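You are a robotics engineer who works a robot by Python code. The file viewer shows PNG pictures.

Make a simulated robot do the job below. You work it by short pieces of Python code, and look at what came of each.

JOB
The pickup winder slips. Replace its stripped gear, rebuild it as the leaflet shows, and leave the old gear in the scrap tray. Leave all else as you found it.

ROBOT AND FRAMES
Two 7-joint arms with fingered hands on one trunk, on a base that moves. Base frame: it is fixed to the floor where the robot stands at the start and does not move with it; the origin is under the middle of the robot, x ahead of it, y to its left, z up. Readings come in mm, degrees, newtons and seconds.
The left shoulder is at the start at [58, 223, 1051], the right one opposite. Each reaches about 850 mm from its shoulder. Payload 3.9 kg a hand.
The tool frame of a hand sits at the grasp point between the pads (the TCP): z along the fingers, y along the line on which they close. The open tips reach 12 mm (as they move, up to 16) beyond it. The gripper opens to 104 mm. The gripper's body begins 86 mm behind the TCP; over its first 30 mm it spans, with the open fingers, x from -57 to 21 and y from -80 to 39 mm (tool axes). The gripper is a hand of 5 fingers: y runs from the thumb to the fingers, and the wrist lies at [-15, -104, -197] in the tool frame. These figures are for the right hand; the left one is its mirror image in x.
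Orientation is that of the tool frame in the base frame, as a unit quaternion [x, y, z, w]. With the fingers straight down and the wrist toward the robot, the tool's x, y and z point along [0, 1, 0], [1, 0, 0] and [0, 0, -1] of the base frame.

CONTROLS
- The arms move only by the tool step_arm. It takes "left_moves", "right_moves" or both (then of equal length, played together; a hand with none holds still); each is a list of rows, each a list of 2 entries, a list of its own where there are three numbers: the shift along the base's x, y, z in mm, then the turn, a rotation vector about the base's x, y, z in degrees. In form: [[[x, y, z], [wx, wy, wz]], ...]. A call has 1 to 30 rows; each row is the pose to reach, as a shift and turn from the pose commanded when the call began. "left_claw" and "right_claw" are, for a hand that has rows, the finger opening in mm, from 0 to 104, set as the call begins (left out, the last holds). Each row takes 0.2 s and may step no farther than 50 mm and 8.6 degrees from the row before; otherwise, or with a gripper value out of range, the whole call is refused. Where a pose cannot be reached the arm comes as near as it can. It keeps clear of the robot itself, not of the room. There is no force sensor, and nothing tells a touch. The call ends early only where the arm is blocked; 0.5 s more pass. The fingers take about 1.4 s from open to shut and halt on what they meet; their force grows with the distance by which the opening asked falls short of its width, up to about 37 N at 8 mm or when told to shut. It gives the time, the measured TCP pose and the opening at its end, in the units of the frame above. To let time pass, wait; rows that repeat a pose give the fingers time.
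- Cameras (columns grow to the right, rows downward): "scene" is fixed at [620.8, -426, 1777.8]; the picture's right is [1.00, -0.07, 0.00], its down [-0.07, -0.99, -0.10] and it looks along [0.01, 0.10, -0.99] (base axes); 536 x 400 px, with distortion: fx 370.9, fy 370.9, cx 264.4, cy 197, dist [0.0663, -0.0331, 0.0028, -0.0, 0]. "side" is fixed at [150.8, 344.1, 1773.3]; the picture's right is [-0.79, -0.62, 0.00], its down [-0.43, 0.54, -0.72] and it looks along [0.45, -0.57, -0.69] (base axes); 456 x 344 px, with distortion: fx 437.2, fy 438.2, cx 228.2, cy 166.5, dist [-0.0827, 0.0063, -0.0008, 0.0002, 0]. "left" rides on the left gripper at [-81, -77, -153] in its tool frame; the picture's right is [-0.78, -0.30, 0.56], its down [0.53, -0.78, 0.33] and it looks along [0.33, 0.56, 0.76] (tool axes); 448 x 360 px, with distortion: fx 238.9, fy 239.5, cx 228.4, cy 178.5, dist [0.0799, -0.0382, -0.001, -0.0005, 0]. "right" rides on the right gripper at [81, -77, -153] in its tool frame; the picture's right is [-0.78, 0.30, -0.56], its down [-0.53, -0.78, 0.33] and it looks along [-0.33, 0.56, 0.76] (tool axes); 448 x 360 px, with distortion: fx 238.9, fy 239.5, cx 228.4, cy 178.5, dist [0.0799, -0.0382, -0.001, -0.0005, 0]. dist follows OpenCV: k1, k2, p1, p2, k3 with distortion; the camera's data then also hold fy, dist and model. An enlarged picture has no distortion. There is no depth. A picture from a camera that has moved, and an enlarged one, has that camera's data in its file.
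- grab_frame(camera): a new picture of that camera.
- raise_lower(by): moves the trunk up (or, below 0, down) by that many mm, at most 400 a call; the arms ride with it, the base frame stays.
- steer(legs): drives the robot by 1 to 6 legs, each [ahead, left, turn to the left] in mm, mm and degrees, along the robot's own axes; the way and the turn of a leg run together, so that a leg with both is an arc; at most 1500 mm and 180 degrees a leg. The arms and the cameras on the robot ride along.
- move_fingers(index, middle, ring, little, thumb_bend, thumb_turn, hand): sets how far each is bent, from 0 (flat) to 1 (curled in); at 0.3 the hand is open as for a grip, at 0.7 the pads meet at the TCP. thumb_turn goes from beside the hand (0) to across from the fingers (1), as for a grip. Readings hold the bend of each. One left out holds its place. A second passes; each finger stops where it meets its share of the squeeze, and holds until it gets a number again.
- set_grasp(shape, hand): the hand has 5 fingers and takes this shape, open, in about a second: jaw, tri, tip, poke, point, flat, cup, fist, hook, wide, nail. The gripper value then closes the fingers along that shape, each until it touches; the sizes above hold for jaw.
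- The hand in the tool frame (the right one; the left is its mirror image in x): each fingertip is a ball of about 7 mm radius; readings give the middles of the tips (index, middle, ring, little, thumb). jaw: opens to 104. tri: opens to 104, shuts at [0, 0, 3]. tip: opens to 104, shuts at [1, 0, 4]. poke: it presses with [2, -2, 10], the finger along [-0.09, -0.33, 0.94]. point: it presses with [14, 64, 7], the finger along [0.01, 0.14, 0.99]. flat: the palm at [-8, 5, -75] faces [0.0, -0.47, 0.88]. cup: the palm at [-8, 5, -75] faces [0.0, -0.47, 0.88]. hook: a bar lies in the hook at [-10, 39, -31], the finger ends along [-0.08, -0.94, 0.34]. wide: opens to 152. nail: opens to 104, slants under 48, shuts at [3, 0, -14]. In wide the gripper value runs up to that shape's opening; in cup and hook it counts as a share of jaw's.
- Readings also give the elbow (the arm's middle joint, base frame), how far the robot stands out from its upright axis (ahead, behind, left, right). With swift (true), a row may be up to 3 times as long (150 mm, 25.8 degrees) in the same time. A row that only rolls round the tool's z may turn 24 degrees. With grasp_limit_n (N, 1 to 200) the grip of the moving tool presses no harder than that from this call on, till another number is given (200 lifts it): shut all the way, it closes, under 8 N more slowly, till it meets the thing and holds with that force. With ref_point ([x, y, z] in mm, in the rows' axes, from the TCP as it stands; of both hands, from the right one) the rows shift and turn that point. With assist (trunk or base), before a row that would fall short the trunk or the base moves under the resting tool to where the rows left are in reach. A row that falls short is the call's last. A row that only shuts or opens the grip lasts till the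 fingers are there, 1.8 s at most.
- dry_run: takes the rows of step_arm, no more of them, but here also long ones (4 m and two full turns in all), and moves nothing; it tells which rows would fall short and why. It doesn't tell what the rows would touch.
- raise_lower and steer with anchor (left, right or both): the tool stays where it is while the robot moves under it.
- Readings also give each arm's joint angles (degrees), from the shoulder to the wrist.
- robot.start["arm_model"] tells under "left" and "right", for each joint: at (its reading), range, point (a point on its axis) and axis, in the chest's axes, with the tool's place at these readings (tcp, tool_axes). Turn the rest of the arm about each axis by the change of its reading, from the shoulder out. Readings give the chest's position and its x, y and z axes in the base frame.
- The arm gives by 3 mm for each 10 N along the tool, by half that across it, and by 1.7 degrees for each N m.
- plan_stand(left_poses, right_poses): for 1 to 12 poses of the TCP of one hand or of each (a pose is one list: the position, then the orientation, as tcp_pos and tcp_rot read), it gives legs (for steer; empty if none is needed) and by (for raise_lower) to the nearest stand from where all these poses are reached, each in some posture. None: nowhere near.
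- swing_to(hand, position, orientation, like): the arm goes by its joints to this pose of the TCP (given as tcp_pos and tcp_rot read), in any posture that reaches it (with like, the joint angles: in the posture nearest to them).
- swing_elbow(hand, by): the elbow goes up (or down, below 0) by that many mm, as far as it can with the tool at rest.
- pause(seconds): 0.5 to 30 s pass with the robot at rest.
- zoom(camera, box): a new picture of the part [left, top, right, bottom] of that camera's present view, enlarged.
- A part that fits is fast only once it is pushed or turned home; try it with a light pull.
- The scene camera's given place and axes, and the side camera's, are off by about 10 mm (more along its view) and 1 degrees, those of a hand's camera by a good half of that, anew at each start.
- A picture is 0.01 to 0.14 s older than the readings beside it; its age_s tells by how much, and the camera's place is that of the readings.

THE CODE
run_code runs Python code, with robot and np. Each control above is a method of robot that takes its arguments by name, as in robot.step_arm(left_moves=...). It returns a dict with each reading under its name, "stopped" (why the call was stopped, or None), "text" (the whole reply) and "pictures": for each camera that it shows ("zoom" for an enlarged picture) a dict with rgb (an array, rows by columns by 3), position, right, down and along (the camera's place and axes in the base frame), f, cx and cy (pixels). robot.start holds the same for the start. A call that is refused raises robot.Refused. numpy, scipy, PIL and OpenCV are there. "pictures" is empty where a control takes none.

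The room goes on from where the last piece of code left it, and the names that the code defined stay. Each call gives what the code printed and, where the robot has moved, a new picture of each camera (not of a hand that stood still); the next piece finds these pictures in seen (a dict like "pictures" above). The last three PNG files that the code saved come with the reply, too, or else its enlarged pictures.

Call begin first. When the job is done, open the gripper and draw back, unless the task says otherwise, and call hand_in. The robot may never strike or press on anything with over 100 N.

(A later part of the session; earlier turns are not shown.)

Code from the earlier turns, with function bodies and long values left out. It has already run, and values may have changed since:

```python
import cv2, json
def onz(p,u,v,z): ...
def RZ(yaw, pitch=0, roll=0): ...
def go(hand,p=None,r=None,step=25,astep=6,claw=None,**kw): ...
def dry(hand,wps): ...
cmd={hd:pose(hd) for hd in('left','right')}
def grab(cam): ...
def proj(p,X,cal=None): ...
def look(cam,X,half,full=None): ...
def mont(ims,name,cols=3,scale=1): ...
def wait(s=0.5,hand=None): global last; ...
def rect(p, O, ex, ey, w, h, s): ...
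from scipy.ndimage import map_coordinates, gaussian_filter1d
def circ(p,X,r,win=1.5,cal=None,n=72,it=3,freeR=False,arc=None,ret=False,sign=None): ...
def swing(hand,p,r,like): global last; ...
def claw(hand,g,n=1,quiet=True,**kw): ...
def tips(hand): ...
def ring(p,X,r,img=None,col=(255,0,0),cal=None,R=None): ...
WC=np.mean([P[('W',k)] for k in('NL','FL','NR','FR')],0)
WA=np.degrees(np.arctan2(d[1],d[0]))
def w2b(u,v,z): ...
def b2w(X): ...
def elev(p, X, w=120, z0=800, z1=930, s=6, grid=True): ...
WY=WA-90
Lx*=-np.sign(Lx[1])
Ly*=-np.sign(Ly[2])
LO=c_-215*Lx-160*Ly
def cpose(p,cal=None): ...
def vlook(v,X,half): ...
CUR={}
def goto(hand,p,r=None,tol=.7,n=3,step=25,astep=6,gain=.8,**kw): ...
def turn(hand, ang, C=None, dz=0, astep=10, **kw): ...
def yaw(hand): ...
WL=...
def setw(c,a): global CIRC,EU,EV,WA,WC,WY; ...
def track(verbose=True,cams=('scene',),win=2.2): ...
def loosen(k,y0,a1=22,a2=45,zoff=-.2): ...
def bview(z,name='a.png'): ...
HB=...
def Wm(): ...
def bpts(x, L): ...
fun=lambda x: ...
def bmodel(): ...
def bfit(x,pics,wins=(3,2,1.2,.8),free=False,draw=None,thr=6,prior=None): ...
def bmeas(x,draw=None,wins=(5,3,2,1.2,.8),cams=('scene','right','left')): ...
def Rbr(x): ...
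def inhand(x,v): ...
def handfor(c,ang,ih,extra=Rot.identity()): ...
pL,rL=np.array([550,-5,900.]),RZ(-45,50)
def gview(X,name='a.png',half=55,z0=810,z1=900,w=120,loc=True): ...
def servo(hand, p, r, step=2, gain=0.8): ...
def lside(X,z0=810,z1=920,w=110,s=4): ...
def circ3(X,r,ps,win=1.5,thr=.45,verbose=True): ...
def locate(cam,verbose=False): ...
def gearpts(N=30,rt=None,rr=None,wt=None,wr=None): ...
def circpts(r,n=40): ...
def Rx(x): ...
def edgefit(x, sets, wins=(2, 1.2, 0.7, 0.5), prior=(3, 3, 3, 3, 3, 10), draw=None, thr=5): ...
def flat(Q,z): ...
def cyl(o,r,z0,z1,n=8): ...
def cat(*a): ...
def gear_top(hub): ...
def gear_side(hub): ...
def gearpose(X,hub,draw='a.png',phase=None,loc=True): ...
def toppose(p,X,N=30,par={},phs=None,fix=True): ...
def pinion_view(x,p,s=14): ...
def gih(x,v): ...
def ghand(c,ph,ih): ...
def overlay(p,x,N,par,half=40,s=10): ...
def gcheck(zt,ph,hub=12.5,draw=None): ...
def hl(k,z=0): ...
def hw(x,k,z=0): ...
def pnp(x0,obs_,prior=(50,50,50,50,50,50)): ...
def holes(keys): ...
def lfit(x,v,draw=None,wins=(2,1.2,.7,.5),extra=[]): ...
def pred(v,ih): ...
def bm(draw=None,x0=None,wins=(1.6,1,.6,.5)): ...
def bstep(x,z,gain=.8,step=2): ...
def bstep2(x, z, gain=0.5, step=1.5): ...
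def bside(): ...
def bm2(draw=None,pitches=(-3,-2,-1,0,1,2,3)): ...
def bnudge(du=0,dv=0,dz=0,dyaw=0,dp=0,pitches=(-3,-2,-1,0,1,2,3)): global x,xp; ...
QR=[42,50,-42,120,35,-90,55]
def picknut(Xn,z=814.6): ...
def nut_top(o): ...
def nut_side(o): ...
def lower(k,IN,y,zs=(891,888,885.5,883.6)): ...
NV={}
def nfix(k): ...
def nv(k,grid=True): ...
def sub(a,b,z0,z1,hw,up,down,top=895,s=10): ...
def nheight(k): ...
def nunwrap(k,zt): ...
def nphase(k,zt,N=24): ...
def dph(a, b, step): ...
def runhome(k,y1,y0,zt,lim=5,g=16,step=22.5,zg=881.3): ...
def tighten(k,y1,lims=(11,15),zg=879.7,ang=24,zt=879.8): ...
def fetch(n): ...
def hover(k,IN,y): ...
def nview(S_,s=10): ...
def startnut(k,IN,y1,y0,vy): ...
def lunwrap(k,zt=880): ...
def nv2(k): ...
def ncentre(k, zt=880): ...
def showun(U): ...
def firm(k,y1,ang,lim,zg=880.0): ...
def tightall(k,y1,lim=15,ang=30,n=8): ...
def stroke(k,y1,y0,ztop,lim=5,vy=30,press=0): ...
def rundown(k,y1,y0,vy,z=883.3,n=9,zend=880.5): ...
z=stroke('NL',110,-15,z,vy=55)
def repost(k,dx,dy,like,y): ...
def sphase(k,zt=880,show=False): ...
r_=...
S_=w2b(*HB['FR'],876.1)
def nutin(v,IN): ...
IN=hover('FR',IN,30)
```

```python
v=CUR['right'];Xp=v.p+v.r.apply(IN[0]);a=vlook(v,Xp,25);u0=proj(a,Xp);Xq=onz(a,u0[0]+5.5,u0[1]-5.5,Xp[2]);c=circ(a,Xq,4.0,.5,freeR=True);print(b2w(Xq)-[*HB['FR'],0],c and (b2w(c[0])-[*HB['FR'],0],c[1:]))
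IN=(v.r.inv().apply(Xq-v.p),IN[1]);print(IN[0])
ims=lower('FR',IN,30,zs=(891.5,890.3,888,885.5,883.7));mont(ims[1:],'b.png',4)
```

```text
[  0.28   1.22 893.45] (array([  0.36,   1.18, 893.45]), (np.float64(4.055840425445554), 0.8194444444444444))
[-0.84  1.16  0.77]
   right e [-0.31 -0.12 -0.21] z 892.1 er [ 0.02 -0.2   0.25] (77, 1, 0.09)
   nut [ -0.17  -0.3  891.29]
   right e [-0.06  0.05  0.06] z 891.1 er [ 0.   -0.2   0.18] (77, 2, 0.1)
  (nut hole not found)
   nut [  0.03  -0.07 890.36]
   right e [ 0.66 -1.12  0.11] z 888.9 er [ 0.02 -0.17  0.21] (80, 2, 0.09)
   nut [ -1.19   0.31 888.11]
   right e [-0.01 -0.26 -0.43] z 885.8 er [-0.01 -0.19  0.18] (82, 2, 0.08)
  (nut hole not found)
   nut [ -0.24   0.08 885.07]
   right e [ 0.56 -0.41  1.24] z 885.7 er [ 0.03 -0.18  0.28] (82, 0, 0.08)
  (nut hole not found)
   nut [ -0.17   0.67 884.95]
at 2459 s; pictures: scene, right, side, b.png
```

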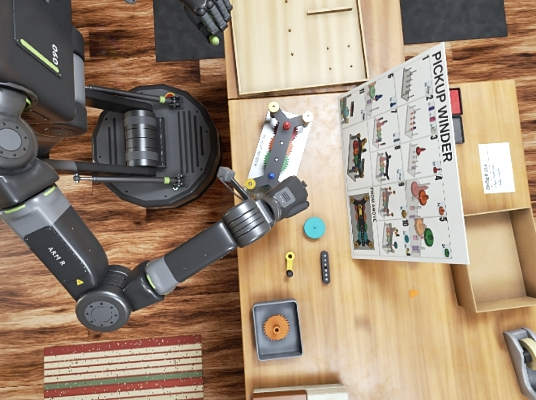

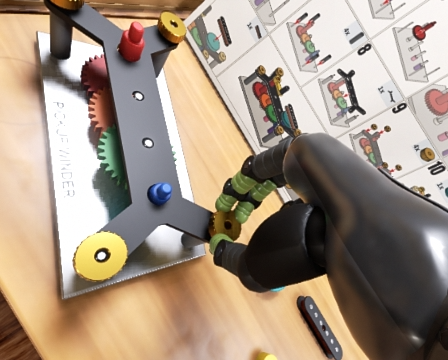

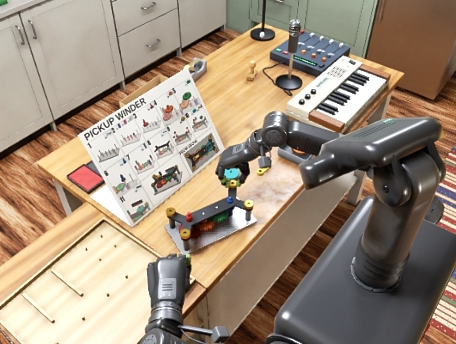

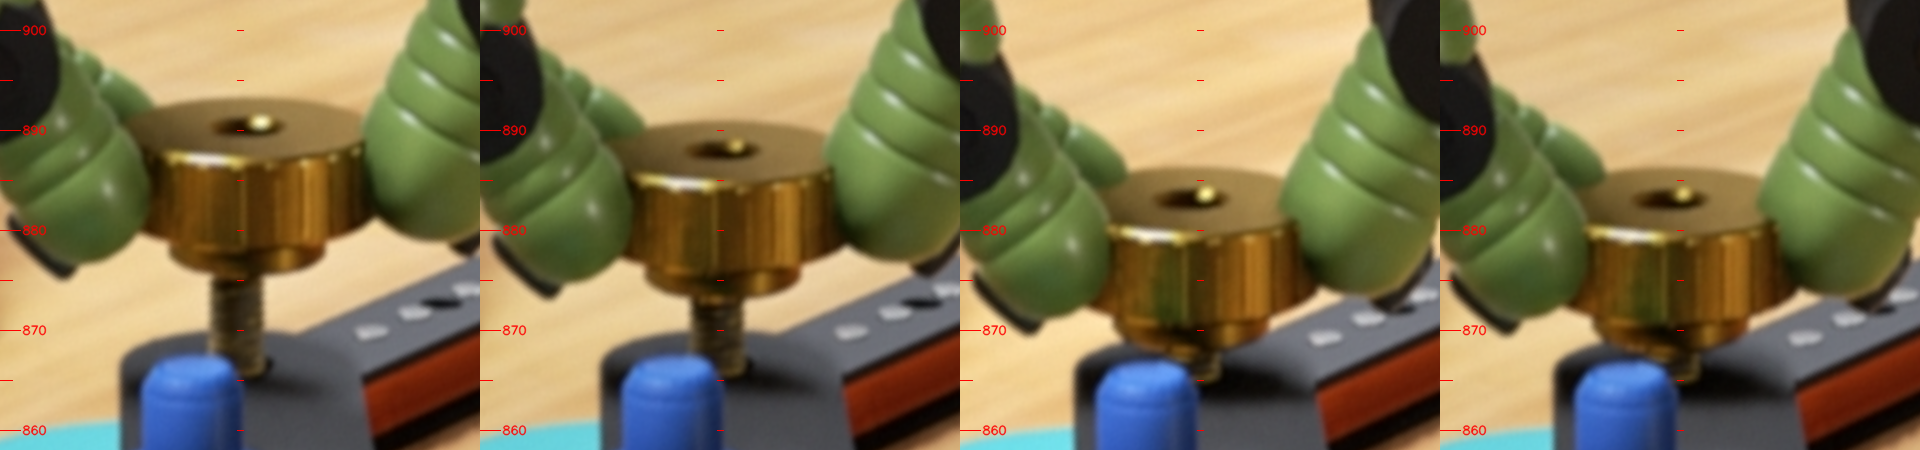

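```python
claw('right',34,3);go('right',cmd['right'][0]+[0,0,3],quiet=True)
nfix('FR');NV['FR']['ref']=nv('FR',False);NV['FR']['z0']=883.4
z=rundown('FR',120,-35,30,z=883.4,n=7)
```

```text
height [882.9    0.97   1.  ] [16.3, 16.2, -18.4] ez -1.6
  height [882.6    0.96   1.  ] [15.9, 15.8, -18.5] ez -0.8
  height [882.2    0.97   1.  ] [16.4, 17.3, -18.0] ez -1.4
  height [881.8    0.96   1.  ] [16.6, 17.2, -18.2] ez -1.0
  height [881.4    0.97   0.99] [16.7, 16.8, -17.8] ez -1.2
  height [880.9    0.95   0.99] [17.2, 17.4, -17.7] ez -2.0
  height [880.5    0.97   0.99] [17.6, 16.5, -16.0] ez -2.1
winder [-0.61 -0.13] -0.53 ['NR', 'FL', 'NL'] res 0.08
right t 2556.1 pos [ 669.9 -345.8  885.3] err [-0.46 -0.71 -1.07] rerr [-0.11 -0.2  -0.1 ] gap 34.2 J [ 42  64 -45 104  69 -56   2]
at 2556 s; pictures: scene, right, side, a.png
```

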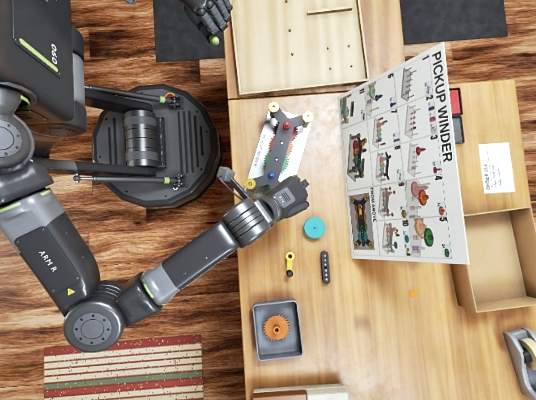

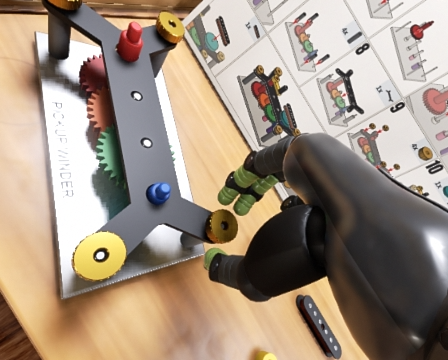

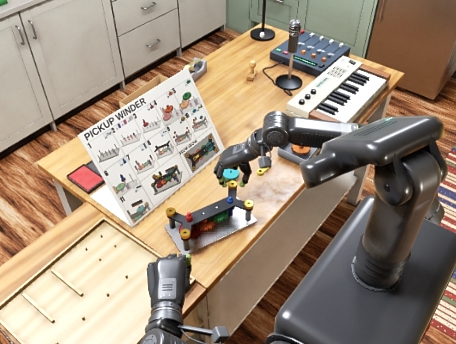

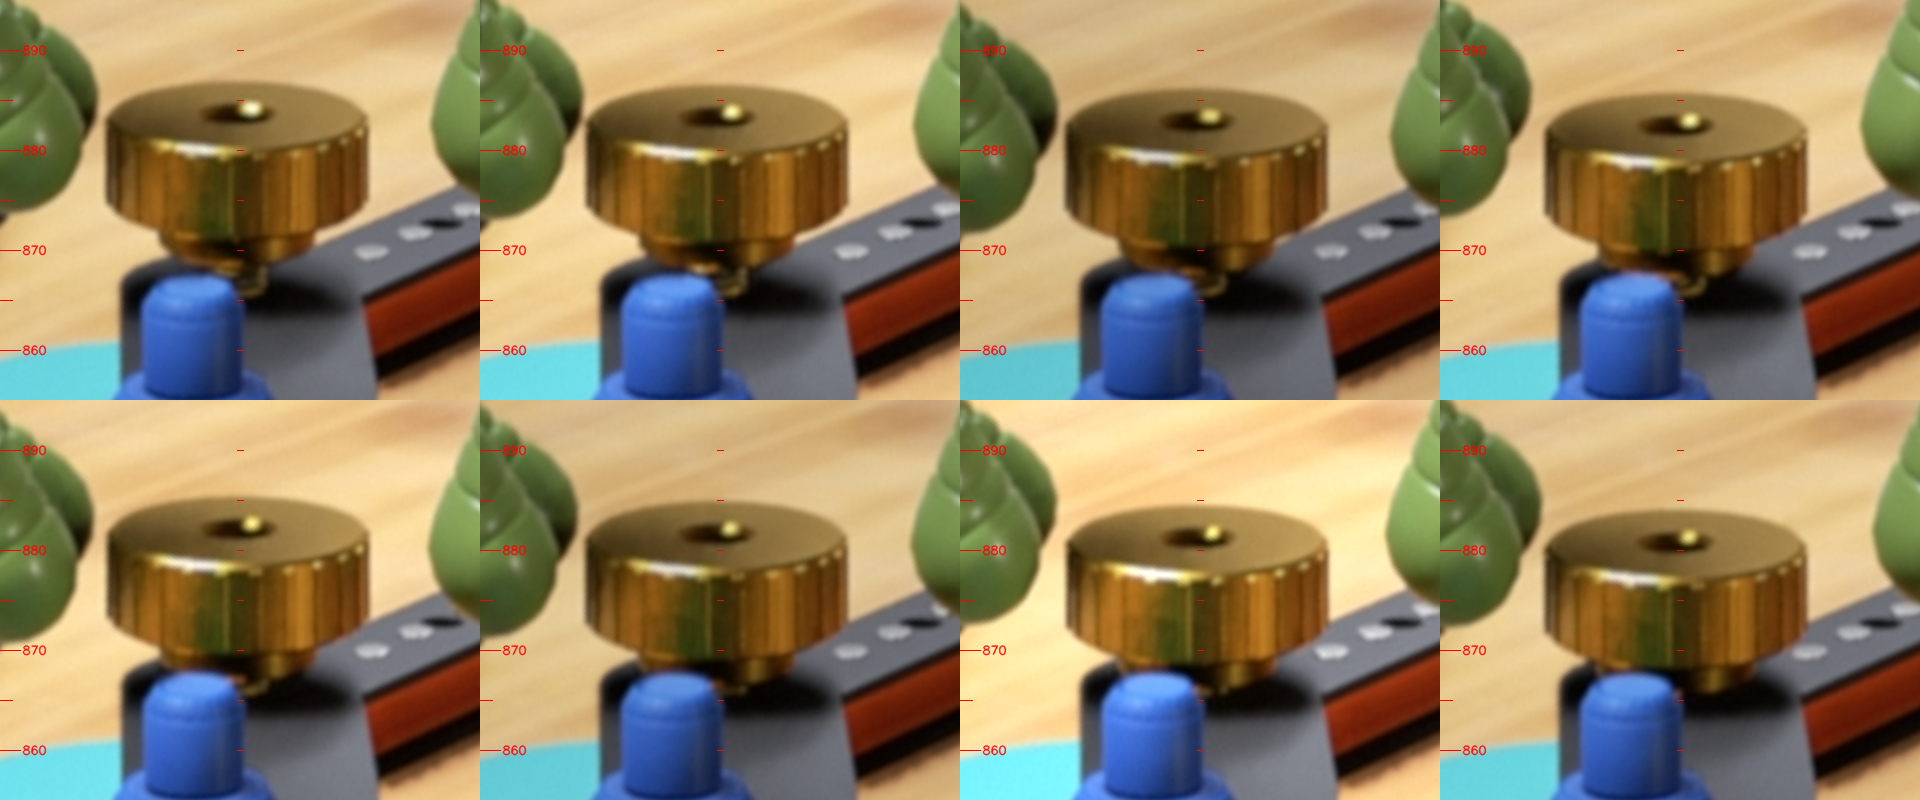

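```python
z=stroke('FR',120,-15,z,vy=30);z=stroke('FR',100,-10,z,vy=30)
repost('FR',-30,-60,QR,38)
print(tightall('FR',36,ang=34,n=10))
turn('right',30-yaw('right'),astep=14,quiet=True);print(nheight('FR'));mont([nv('FR')],'a.png',1,1.5)
```

```text
height [880.2    0.94   0.99] [15.8, 17.1, -18.1] ez -2.5
  height [879.8    0.95   0.99] [16.5, 18.4, -16.5] ez -1.1
None
right t 2585.3 pos [ 640.1 -404.8  974.2] err [-0.22  0.32 -0.8 ] rerr [ 0.16 -0.32  0.16] gap 34.2 J [ 31  68 -19 117  57 -77  32]
FR 15 z 879.9 [15.9, 14.1, -18.1] [16.0, 15.2, -17.1] [4.8, 7.0, 7.3, 7.7, 7.4, -1.5] total 32.7 q 0.24
FR 15 z 879.0 [16.8, 16.5, -15.7] [17.0, 16.2, -16.4] [3.7, 6.3, 8.4, 6.2, 7.6, -1.0] total 31.2 q 0.31
FR 15 z 879.1 [16.2, 16.9, -16.5] [15.5, 15.6, -16.9] [3.4, 7.0, 7.7, 7.4, 7.2, -1.3] total 31.4 q 0.33
FR 15 z 880.3 [16.4, 16.4, -16.5] [15.6, 16.4, -15.6] [4.6, 6.9, 3.4, 6.8, 7.4, -2.6] total 26.5 q 0.29
FR 15 z 881.0 [15.1, 17.3, -16.0] [15.2, 17.9, -16.1] [1.6, 7.2, 6.6, 5.0, 6.6, -2.9] total 24.1 q 0.41
FR 15 z 880.6 [16.2, 17.1, -15.9] [15.7, 17.0, -15.9] [1.0, 4.2, 7.4, 6.5, 7.1, -2.7] total 23.5 q 0.31
FR 15 z 878.7 [16.3, 16.6, -15.9] [14.3, 15.7, -17.2] [0.9, -0.6, 0.6, 0.7, 3.0, -0.8] total 3.8 q 0.38
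FR 15 z 880.6 [17.2, 15.9, -16.1] [16.0, 16.7, -15.9] [0.9, 0.1, 0.0, 0.5, 1.0, -1.6] total 0.9 q 0.34
FR 17 z 879.4 [15.0, 15.9, -15.2] [13.5, 16.5, -17.0] [0.7, 0.1, 1.4, -0.5, 0.2, -1.1] total 0.8 q 0.34
winder [-0.48 -0.25] -0.46 ['FL', 'NL'] res 0.02
right t 2708.8 pos [ 670.4 -345.   885. ] err [0.08 0.12 0.  ] rerr [-0.16 -0.   -0.06] gap 35.2 J [ 31  55 -31 112  42 -73  35]
True
(np.float64(879.6), 0.93, 0.97)
at 2710 s; pictures: scene, side, a.png
```

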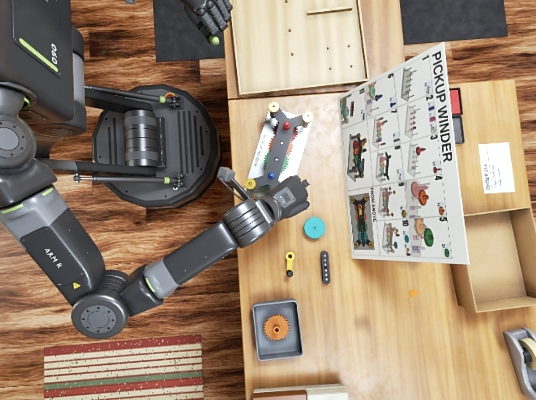

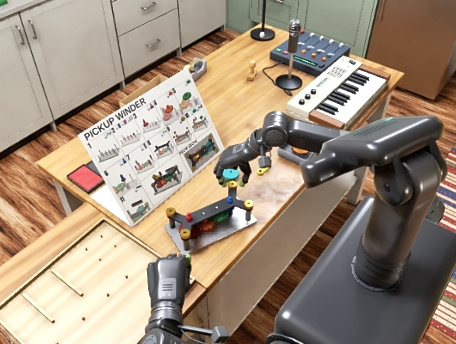

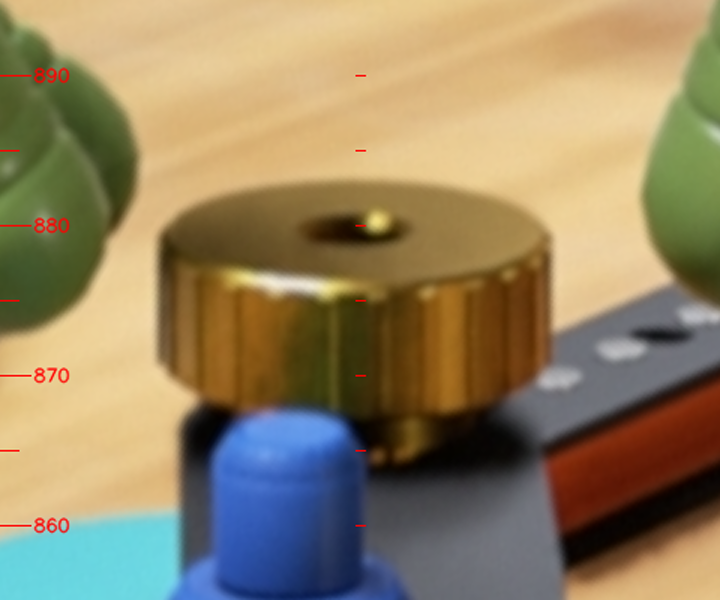

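```python
WL.pop('sFR');WL['FR']=[-97.76,42.85,879.8,12.62];BUSY={'NR'};setw(WC,WA)
go('right',cmd['right'][0]+[0,0,45],step=8,quiet=True)
repost('NR',20,-70,QR,122);print(tightall('NR',122,ang=30,n=5))
BUSY={'FL'};setw(WC,WA)
go('right',cmd['right'][0]+[0,0,20],step=8,quiet=True)
repost('FL',-40,-70,[50,30,-45,105,35,-95,55],112);print(tightall('FL',114,ang=35,n=5))
```

```text
None
right t 2715.0 pos [ 609.7 -385.6  975.4] err [-0.93 -1.21  0.4 ] rerr [ 0.08 -0.24  0.08] gap 35.2 J [ 32  75 -25 124  58 -73  42]
NR 15 z 878.0 [16.7, 16.0, -16.6] [15.1, 15.8, -16.7] [1.4, -1.1, 0.6, 5.1, -1.6] total 4.4 q 0.59
NR 15 z 880.1 [15.1, 15.8, -18.4] [15.7, 17.4, -15.5] [0.4, 0.1, 0.1, 1.7, -0.5] total 1.8 q 0.47
NR 17 z 881.3 [14.9, 16.4, -17.0] [14.5, 16.7, -16.2] [0.2, 0.9, -0.8, 2.7, -2.1] total 0.9 q 0.53
winder [-0.32 -0.3 ] -0.39 ['FL', 'NL', 'FR'] res 0.12
right t 2757.6 pos [ 590.9 -313.9  883.8] err [ 0.27  0.49 -1.2 ] rerr [ 0.23 -0.11 -0.17] gap 35.2 J [ 42  59 -40  98 101 -81 -66]
True
None
right t 2764.2 pos [ 701.9 -232.1  974.9] err [ 0.87  0.68 -0.1 ] rerr [ 0.16 -0.16  0.16] gap 35.2 J [ 58  41 -47 111  41 -92  49]
FL 15 z 880.4 [14.4, 15.9, -16.8] [13.9, 16.6, -17.0] [0.6, 1.5, -1.0, 0.5, 2.3, -1.0] total 2.9 q 0.56
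FL 15 z 879.6 [13.1, 16.2, -18.2] [13.0, 16.6, -16.7] [0.7, 1.0, 0.3, 0.1, -0.5, -0.9] total 0.7 q 0.53
FL 17 z 880.0 [14.6, 15.5, -17.0] [11.0, 18.4, -17.2] [0.7, 1.4, -0.4, 1.1, 6.6, -1.1] total 8.3 q 0.52
FL 15 z 880.5 [15.6, 15.7, -16.5] [11.3, 16.9, -13.3] [0.7, 0.8, 2.4, 1.7, 0.5, -0.7] total 5.4 q 0.45
FL 15 z 880.0 [13.3, 16.0, -17.2] [12.0, 18.2, -16.1] [0.5, 0.6, 0.6, 1.0, 0.2, -2.3] total 0.6 q 0.53
winder [ 0.24 -0.13] -0.87 ['NL', 'NR', 'NL', 'FR'] res 0.15
right t 2840.1 pos [ 741.  -161.8  885.9] err [-0.03  0.98 -0.29] rerr [ 0.11 -0.01  0.09] gap 35.2 J [ 60  28 -51  70  84 -76 -51]
False
at 2840 s; pictures: scene, right, side, 5708_zoom.png, 5710_zoom.png, 5711_zoom.png
```

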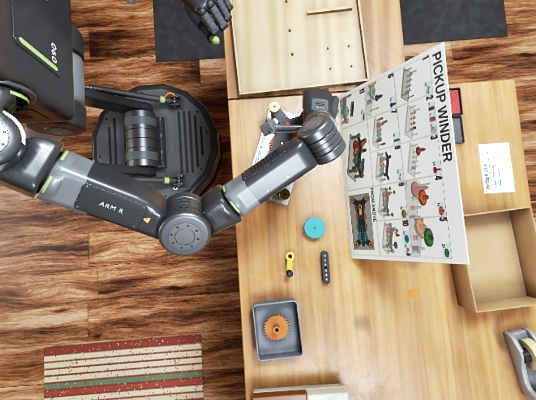

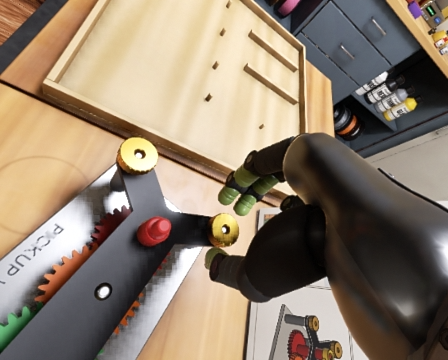

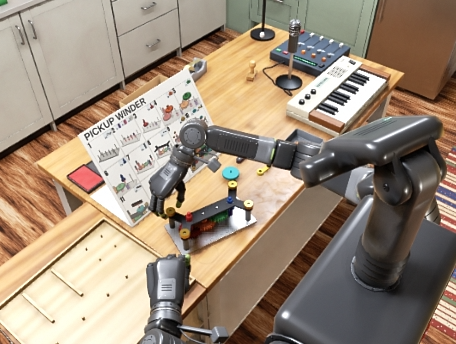

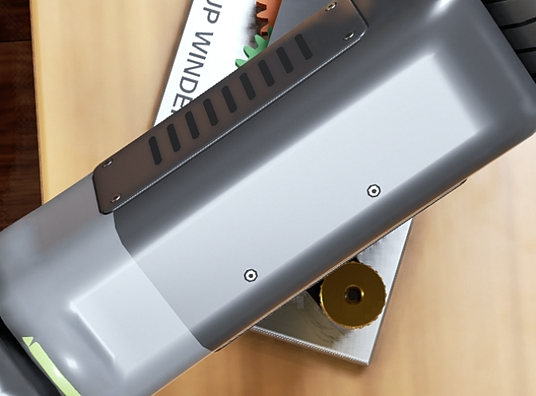

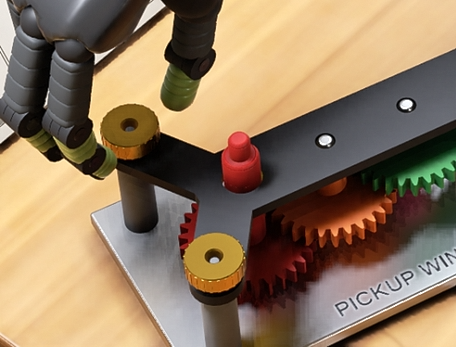

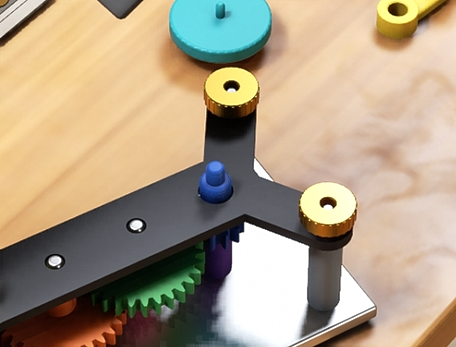

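```python
go('right',cmd['right'][0]+[0,0,45],step=8,quiet=True);go('right',[660,-330,975],RZ(0),quiet=True)
swing('right',[660,-400,975],RZ(0),QR);BUSY=set();setw(WC,WA);track()
go('left',pL,rL,quiet=True);wait(.5);vl=CUR['left']=locate('left');v=CUR['right']=locate('right')
fs=grab('scene');fd=grab('side');ims=[]
for k in('NL','FL','NR','FR'):
    X=w2b(*HB[k],879.8);c=circ3(X,4.0,[look('scene',X,25,fs),look('side',X,25,fd),vlook(v,X,25)],win=1.0,verbose=False);print(k,None if c is None else b2w(c)-[*HB[k],0])
    ims.append(elev(vlook(vl,X,30),X,44,855,895,10))
mont(ims,'a.png',4)
f=v.f;Xl=LO+330*Lx+230*Ly
p=vlook(v,LO+220*Lx+230*Ly,230);sd=look('side',LO+220*Lx+155*Ly,190,fd)
mont([rect(sd,LO,Lx,Ly,440,310,4)],'b.png',1)
```

```text
None
right t 2847.5 pos [ 659.1 -400.7  975.1] err [-0.9 -0.7  0.1] rerr [-0.08 -0.24  0.16] gap 35.2 J [ 40  67 -30 113  57 -75  34]
winder [ 0.37 -0.24] -0.75 ['FL', 'NL', 'FR'] res 0.09
NL [  0.06  -0.09 879.93]
FL [ -0.    -0.05 879.8 ]
NR [  0.15  -0.48 879.93]
FR [ -0.05  -0.25 879.6 ]
at 2849 s; pictures: scene, right, left, side, a.png, b.png
```

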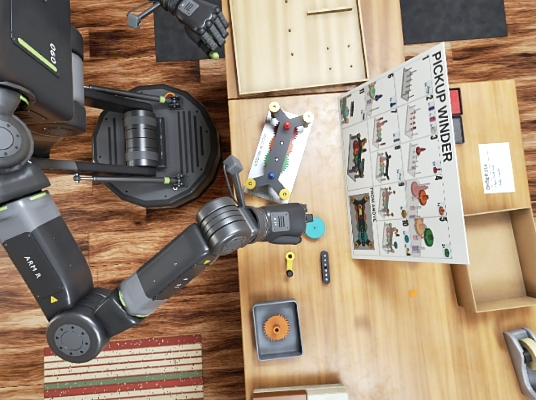

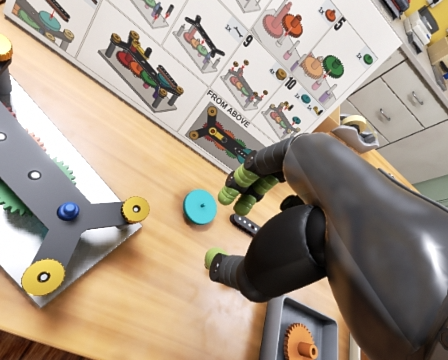

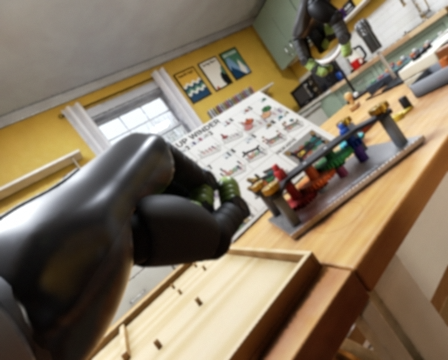

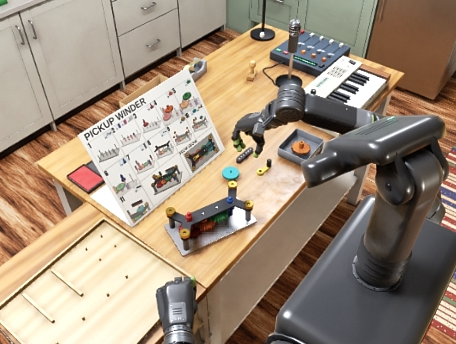

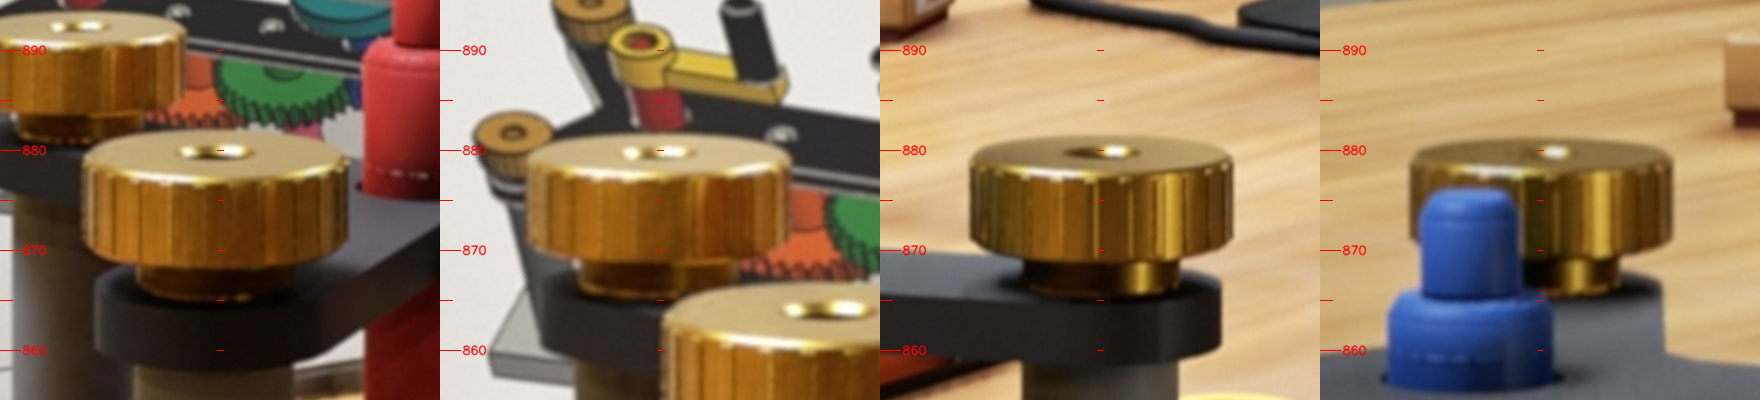

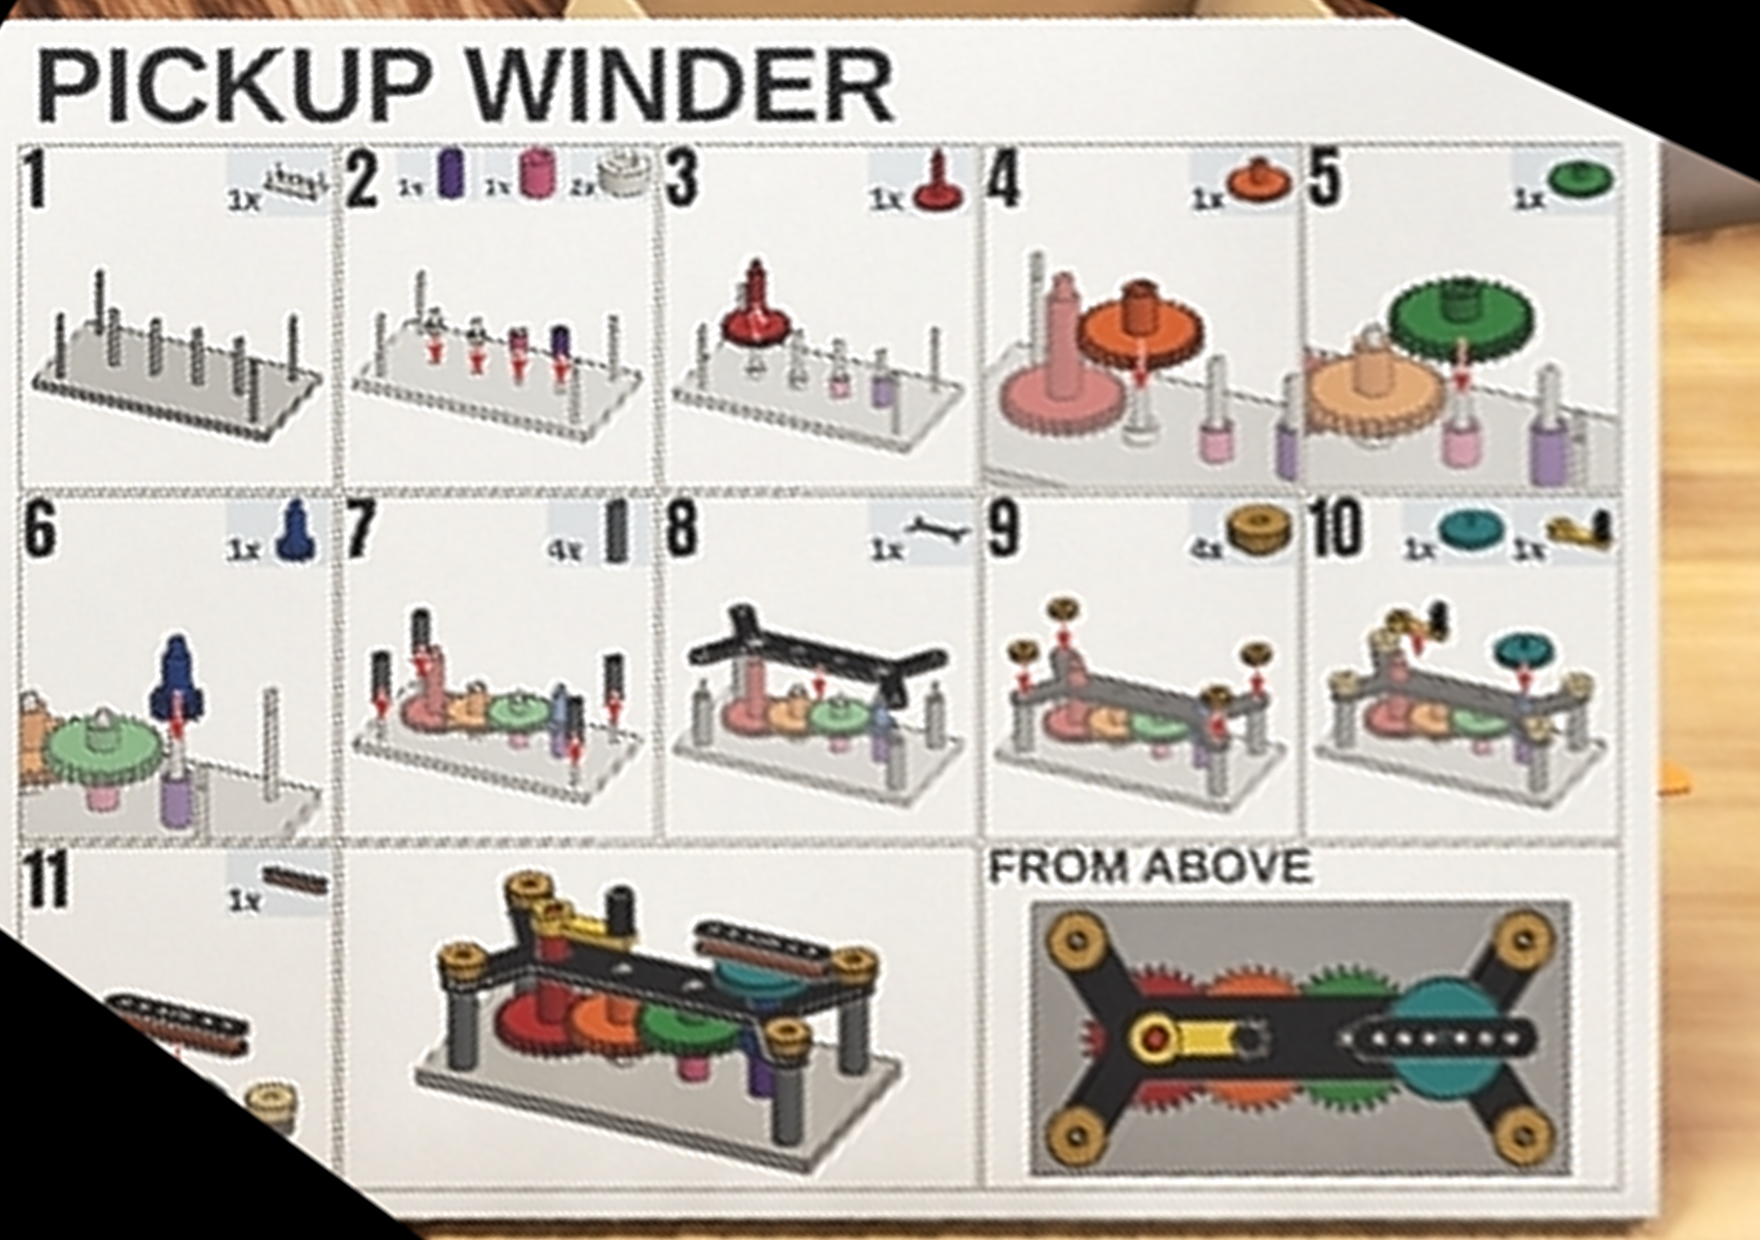

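```python
Xp=np.array([742.5,-429,817.1]);fs=grab('scene');fd=grab('side')
go('right',[640,-480,975],quiet=True);v=CUR['right']=locate('right');fs=grab('scene');fd=grab('side')
ps=[look('scene',Xp,40,fs),look('side',Xp,40,fd),vlook(v,Xp,40)]
c=circ3(Xp,26.3,ps,win=2);Xp=c if c is not None else Xp
SH={}
for k,zt,r in(('blue',883,3.3),('red',894.5,3.6)):
    X=w2b(*HB[k],zt);pp=[look('scene',X,20,fs),look('side',X,20,fd),vlook(v,X,20)];c=circ3(X,r,pp,win=1.0,thr=.3);SH[k]=c;print(k,None if c is None else b2w(c));ps+=[dict(p,rgb=ring(p,X if c is None else c,r)) for p in pp[:1]]
mont([ring(p,Xp,26.3) for p in ps[:3]]+ps[3:],'a.png',3)
```

```text
circ3 [ 742.47 -429.54  817.33] [0.2  0.14 0.25] [(np.float64(26.76), 0.92), (np.float64(26.8), 0.86), (np.float64(26.86), 0.83)]
circ3 [ 642.88 -296.96  883.46] [0.26 0.26] [(np.float64(3.52), 0.62), (np.float64(3.32), 0.75)]
blue [-63.01  -0.84 883.46]
circ3 [ 689.65 -179.23  893.79] [0.11 0.11] [(np.float64(3.21), 1.0), (np.float64(3.77), 0.76)]
red [ 63.67  -0.23 893.79]
at 2850 s; pictures: scene, right, side, a.png
```

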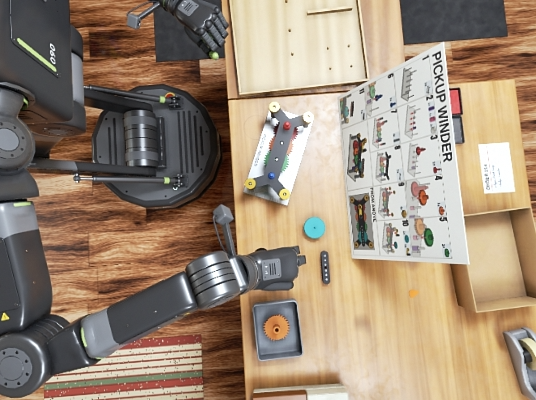

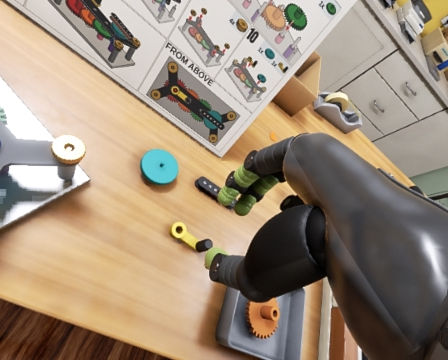

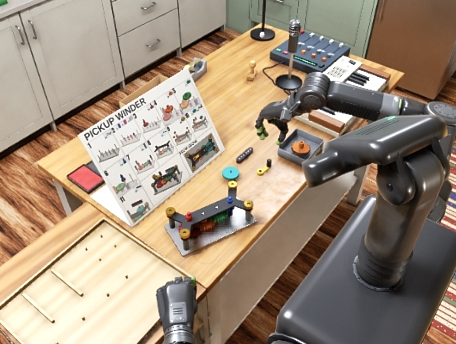

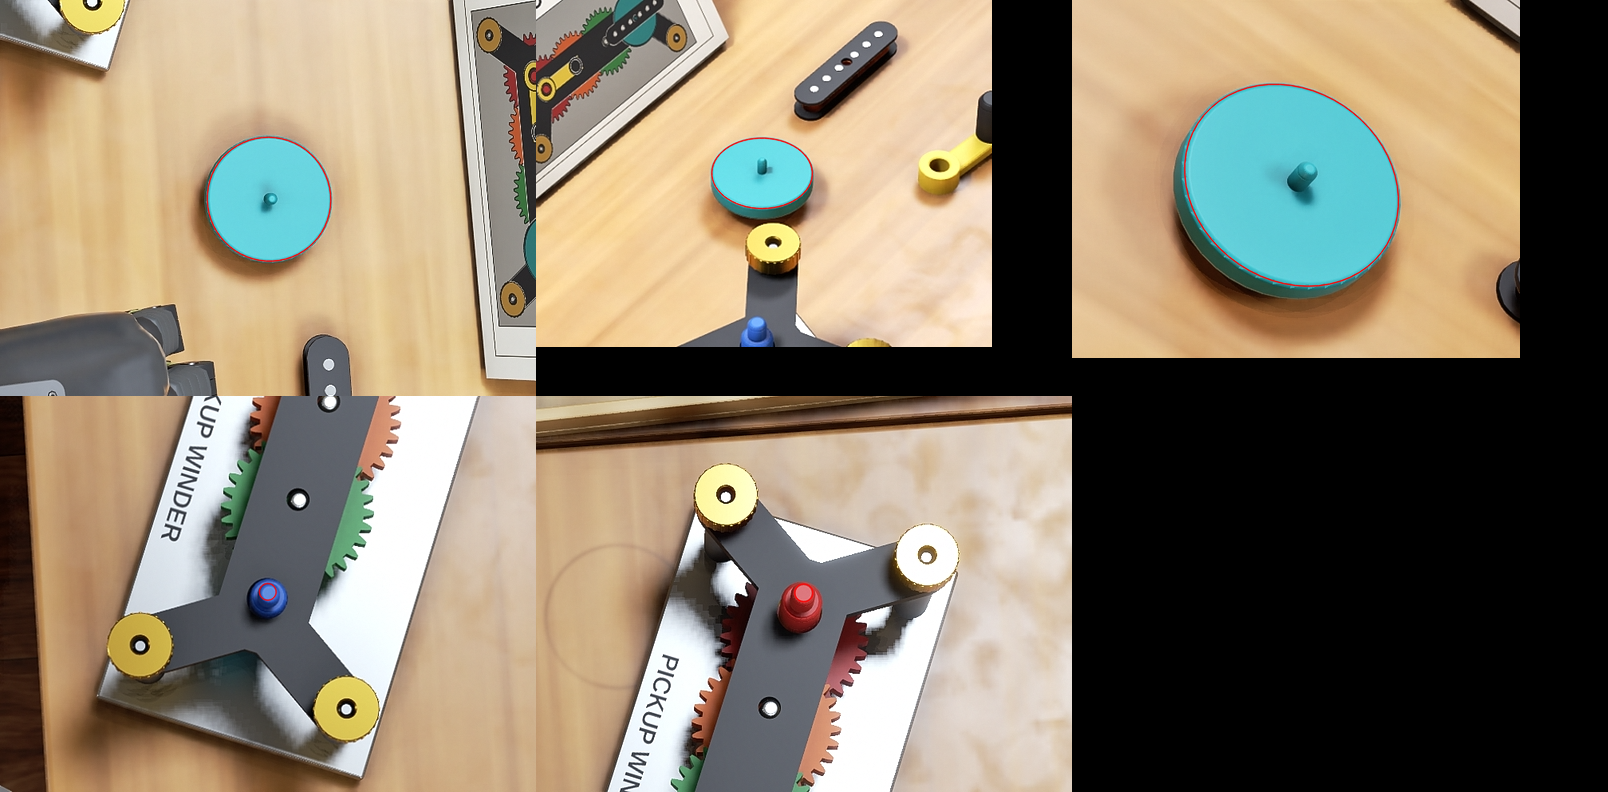

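```python
go('right',[700,-430,975],RZ(0),quiet=True);swing('right',[700,-430,975],RZ(0),[40,55,-30,110,45,-85,45]);claw('right',70)
track()
go('right',[Xp[0],Xp[1],880],RZ(0),quiet=True);goto('right',[Xp[0],Xp[1],840],RZ(0),n=1,step=10)
v=goto('right',[Xp[0],Xp[1],818.0],RZ(0),n=2,step=5)
a=vlook(v,Xp,40);c=circ(a,Xp,26.8,1.5,freeR=True);print(c)
claw('right',58,2,grasp_limit_n=7);claw('right',42,4,grasp_limit_n=7);claw('right',38,3,grasp_limit_n=10);print(tips('right')[[0,1,4]].tolist())
v=locate('right');IP=(v.r.inv().apply(Xp-v.p),v.r.inv());print(IP[0])
go('right',cmd['right'][0]+[0,0,20],step=5,quiet=True);go('right',[Xp[0],Xp[1],935],quiet=True)
B_=SH['blue'].copy();B_[2]=883
go('right',[B_[0],B_[1],935],RZ(WY),quiet=True);v=goto('right',np.r_[B_[:2],905]-RZ(WY).apply(IP[0]),RZ(WY),step=8)
vl=CUR['left']=locate('left')
def plat_top(o):return cat(flat(circpts(26.8,90),-.3),cyl(o,2.2,2,8,8))
def plat_side(o):
    d=o[:2]/np.linalg.norm(o[:2]);C=circpts(26.8,90);far=(C[:,:2]@d)<-6;near=(C[:,:2]@d)>8
    return cat(cyl(o,2.2,2,8,10),flat(C[far],-.2),cyl(o,27,-7,-2,6))
def ppose(x0,draw='a.png'):
    a=vlook(CUR['right'],x0[:3],40);b=vlook(CUR['left'],x0[:3]-[0,0,8],40)
    x,n,q=edgefit(np.r_[x0[:3],0,0,0],[(a,plat_top),(b,plat_side)],wins=(1.8,1.2,.7,.5),prior=(3,3,3,3,3,.01),draw=draw);print('platter',b2w(x[:3]),x[3:5],n,q,'boss off',(x[:3]+Rx(x).apply([0,0,-17.3])-B_));return x,b
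xq,b=ppose(v.p+v.r.apply(IP[0]));mont([elev(b,B_,80,865,925,12)],'b.png')
```

```text
None
right t 2852.9 pos [ 700.  -429.1  974.4] err [ 0.   0.9 -0.6] rerr [-0.16 -0.16  0.  ] gap 35.2 J [ 56  68 -47 102  62 -68  29]
winder [ 0.36 -0.21] -0.76 ['FL', 'NL', 'FR'] res 0.06
right at [ 742.78 -428.93  840.35] e [0.31 0.6  0.35] er [-0.04  0.03 -0.05] it 1 (31, 0, 0.09) J [ 48  58 -53  85  53 -52  26]
right at [ 742.14 -429.13  817.78] e [-0.33  0.41 -0.22] er [-0.02  0.1  -0.04] it 2 (20, 0, 0.12) J [ 46  57 -54  83  52 -49  26]
(array([ 742.37, -429.6 ,  817.33]), np.float64(26.949174077432772), 0.875)
[[8.5, 29.9, 4.0], [-8.9, 30.0, 4.4], [0.2, -32.9, 2.9]]
[-0.41  0.35  0.36]
right at [ 642.43 -296.4   905.19] e [-0.27  0.05 -0.17] er [-0.19 -0.04  0.09] it 1 (70, 0, 0.05) J [ 50  54 -57 122  32 -92  76]
platter [-62.25  -2.48 905.58] [-1.34  0.31] [98, 65] 0.54 boss off [-1.36  0.94  5.28]
at 2872 s; pictures: scene, right, side, a.png, b.png
```

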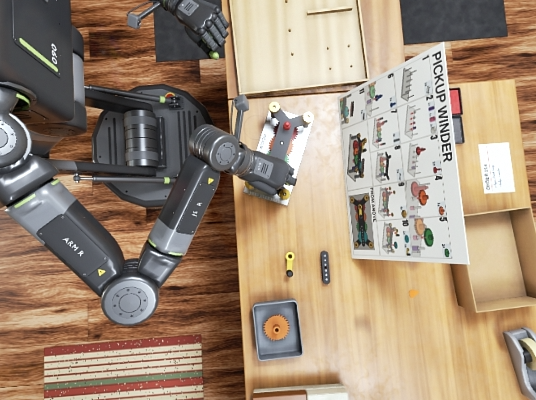

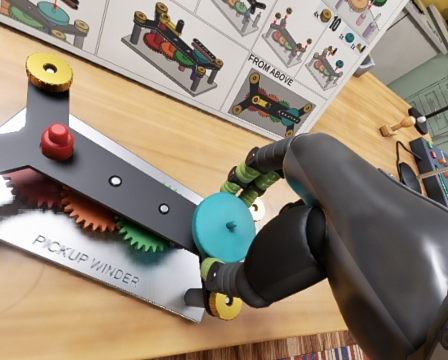

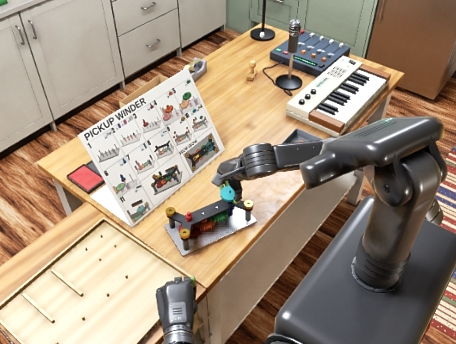

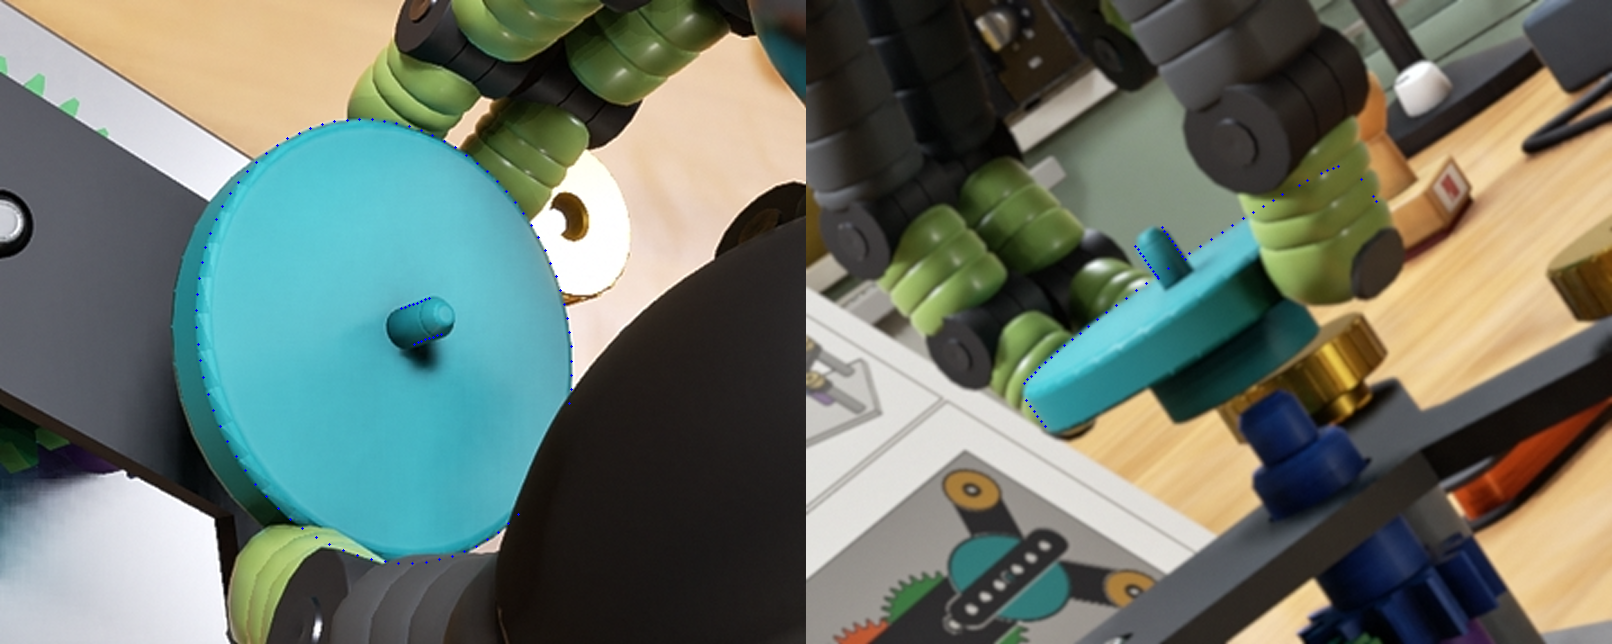

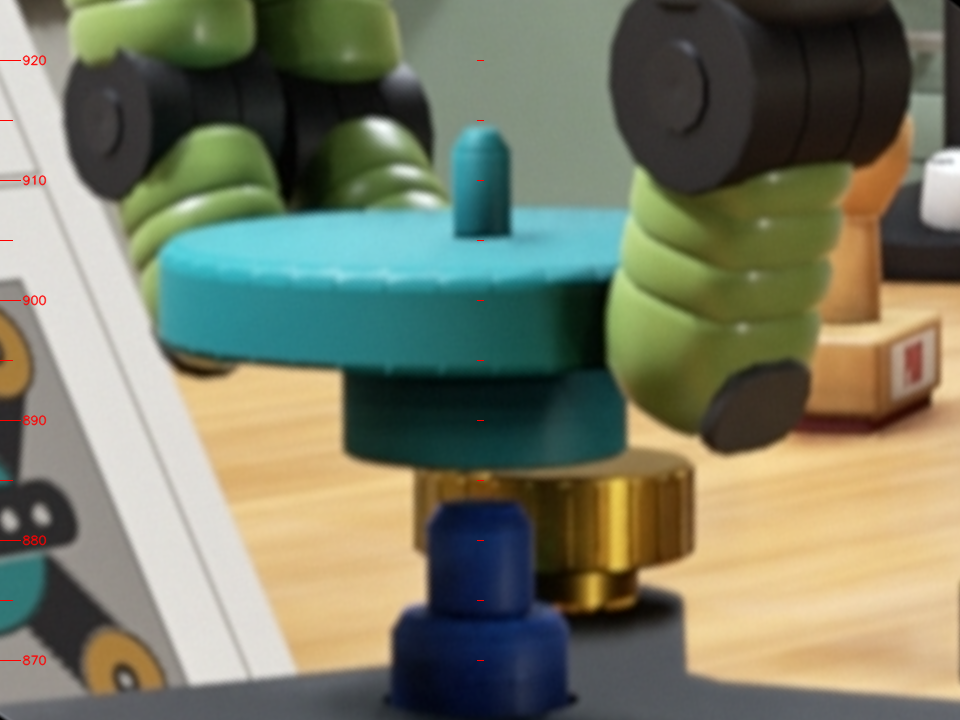

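```python
IP=(CUR['right'].r.inv().apply(xq[:3]-CUR['right'].p),IP[1]);print(IP[0]);r=RZ(WY)
def pstep(z,draw=None):
    global xq
    servo('right',np.r_[B_[:2],z]-r.apply(IP[0]),r);v=CUR['right'];x0=v.p+v.r.apply(IP[0]);xq,b=ppose(x0,draw);d=xq[:3]-x0;print('    slip',d);return elev(b,B_,60,865,915,8),d
ims=[]
for z in(902.5,901.5,899.5,897.5):
    im,d=pstep(z);ims.append(im)
    if abs(d[2])>1 or np.hypot(*xq[3:5])>3:break
mont(ims,'a.png',4)
```

```text
[ 0.43 -1.04 -0.39]
   right e [-0.05  0.87 -0.97] z 901.1 er [-0.17 -0.02  0.13] (66, 0, 0.04)
platter [-62.35  -1.01 901.19] [-1.35 -0.14] [98, 61] 0.59 boss off [0.11 0.3  0.89]
    slip [ 0.12 -0.16 -0.34]
   right e [-0.26 -0.72  0.05] z 901.2 er [-0.17 -0.09  0.14] (67, 1, 0.06)
platter [-63.74  -0.73 901.54] [-1.19  0.02] [98, 65] 0.58 boss off [-0.19 -1.04  1.24]
    slip [ 0.08  0.05 -0.01]
   right e [ 1.21  0.25 -0.06] z 899.0 er [-0.15 -0.09  0.16] (66, 1, 0.07)
platter [-62.67   0.43 899.4 ] [-0.57 -0.12] [98, 63] 0.6 boss off [ 1.33 -0.28 -0.89]
    slip [ 0.08 -0.36 -0.03]
   right e [-0.77  0.65  0.61] z 897.7 er [-0.19 -0.02  0.11] (64, 0, 0.06)
platter [-63.29  -1.38 897.7 ] [-0.71 -0.39] [98, 63] 0.55 boss off [-0.5  -0.25 -2.6 ]
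    slip [ 0.16 -0.69 -0.41]
at 2877 s; pictures: scene, right, side, a.png
```

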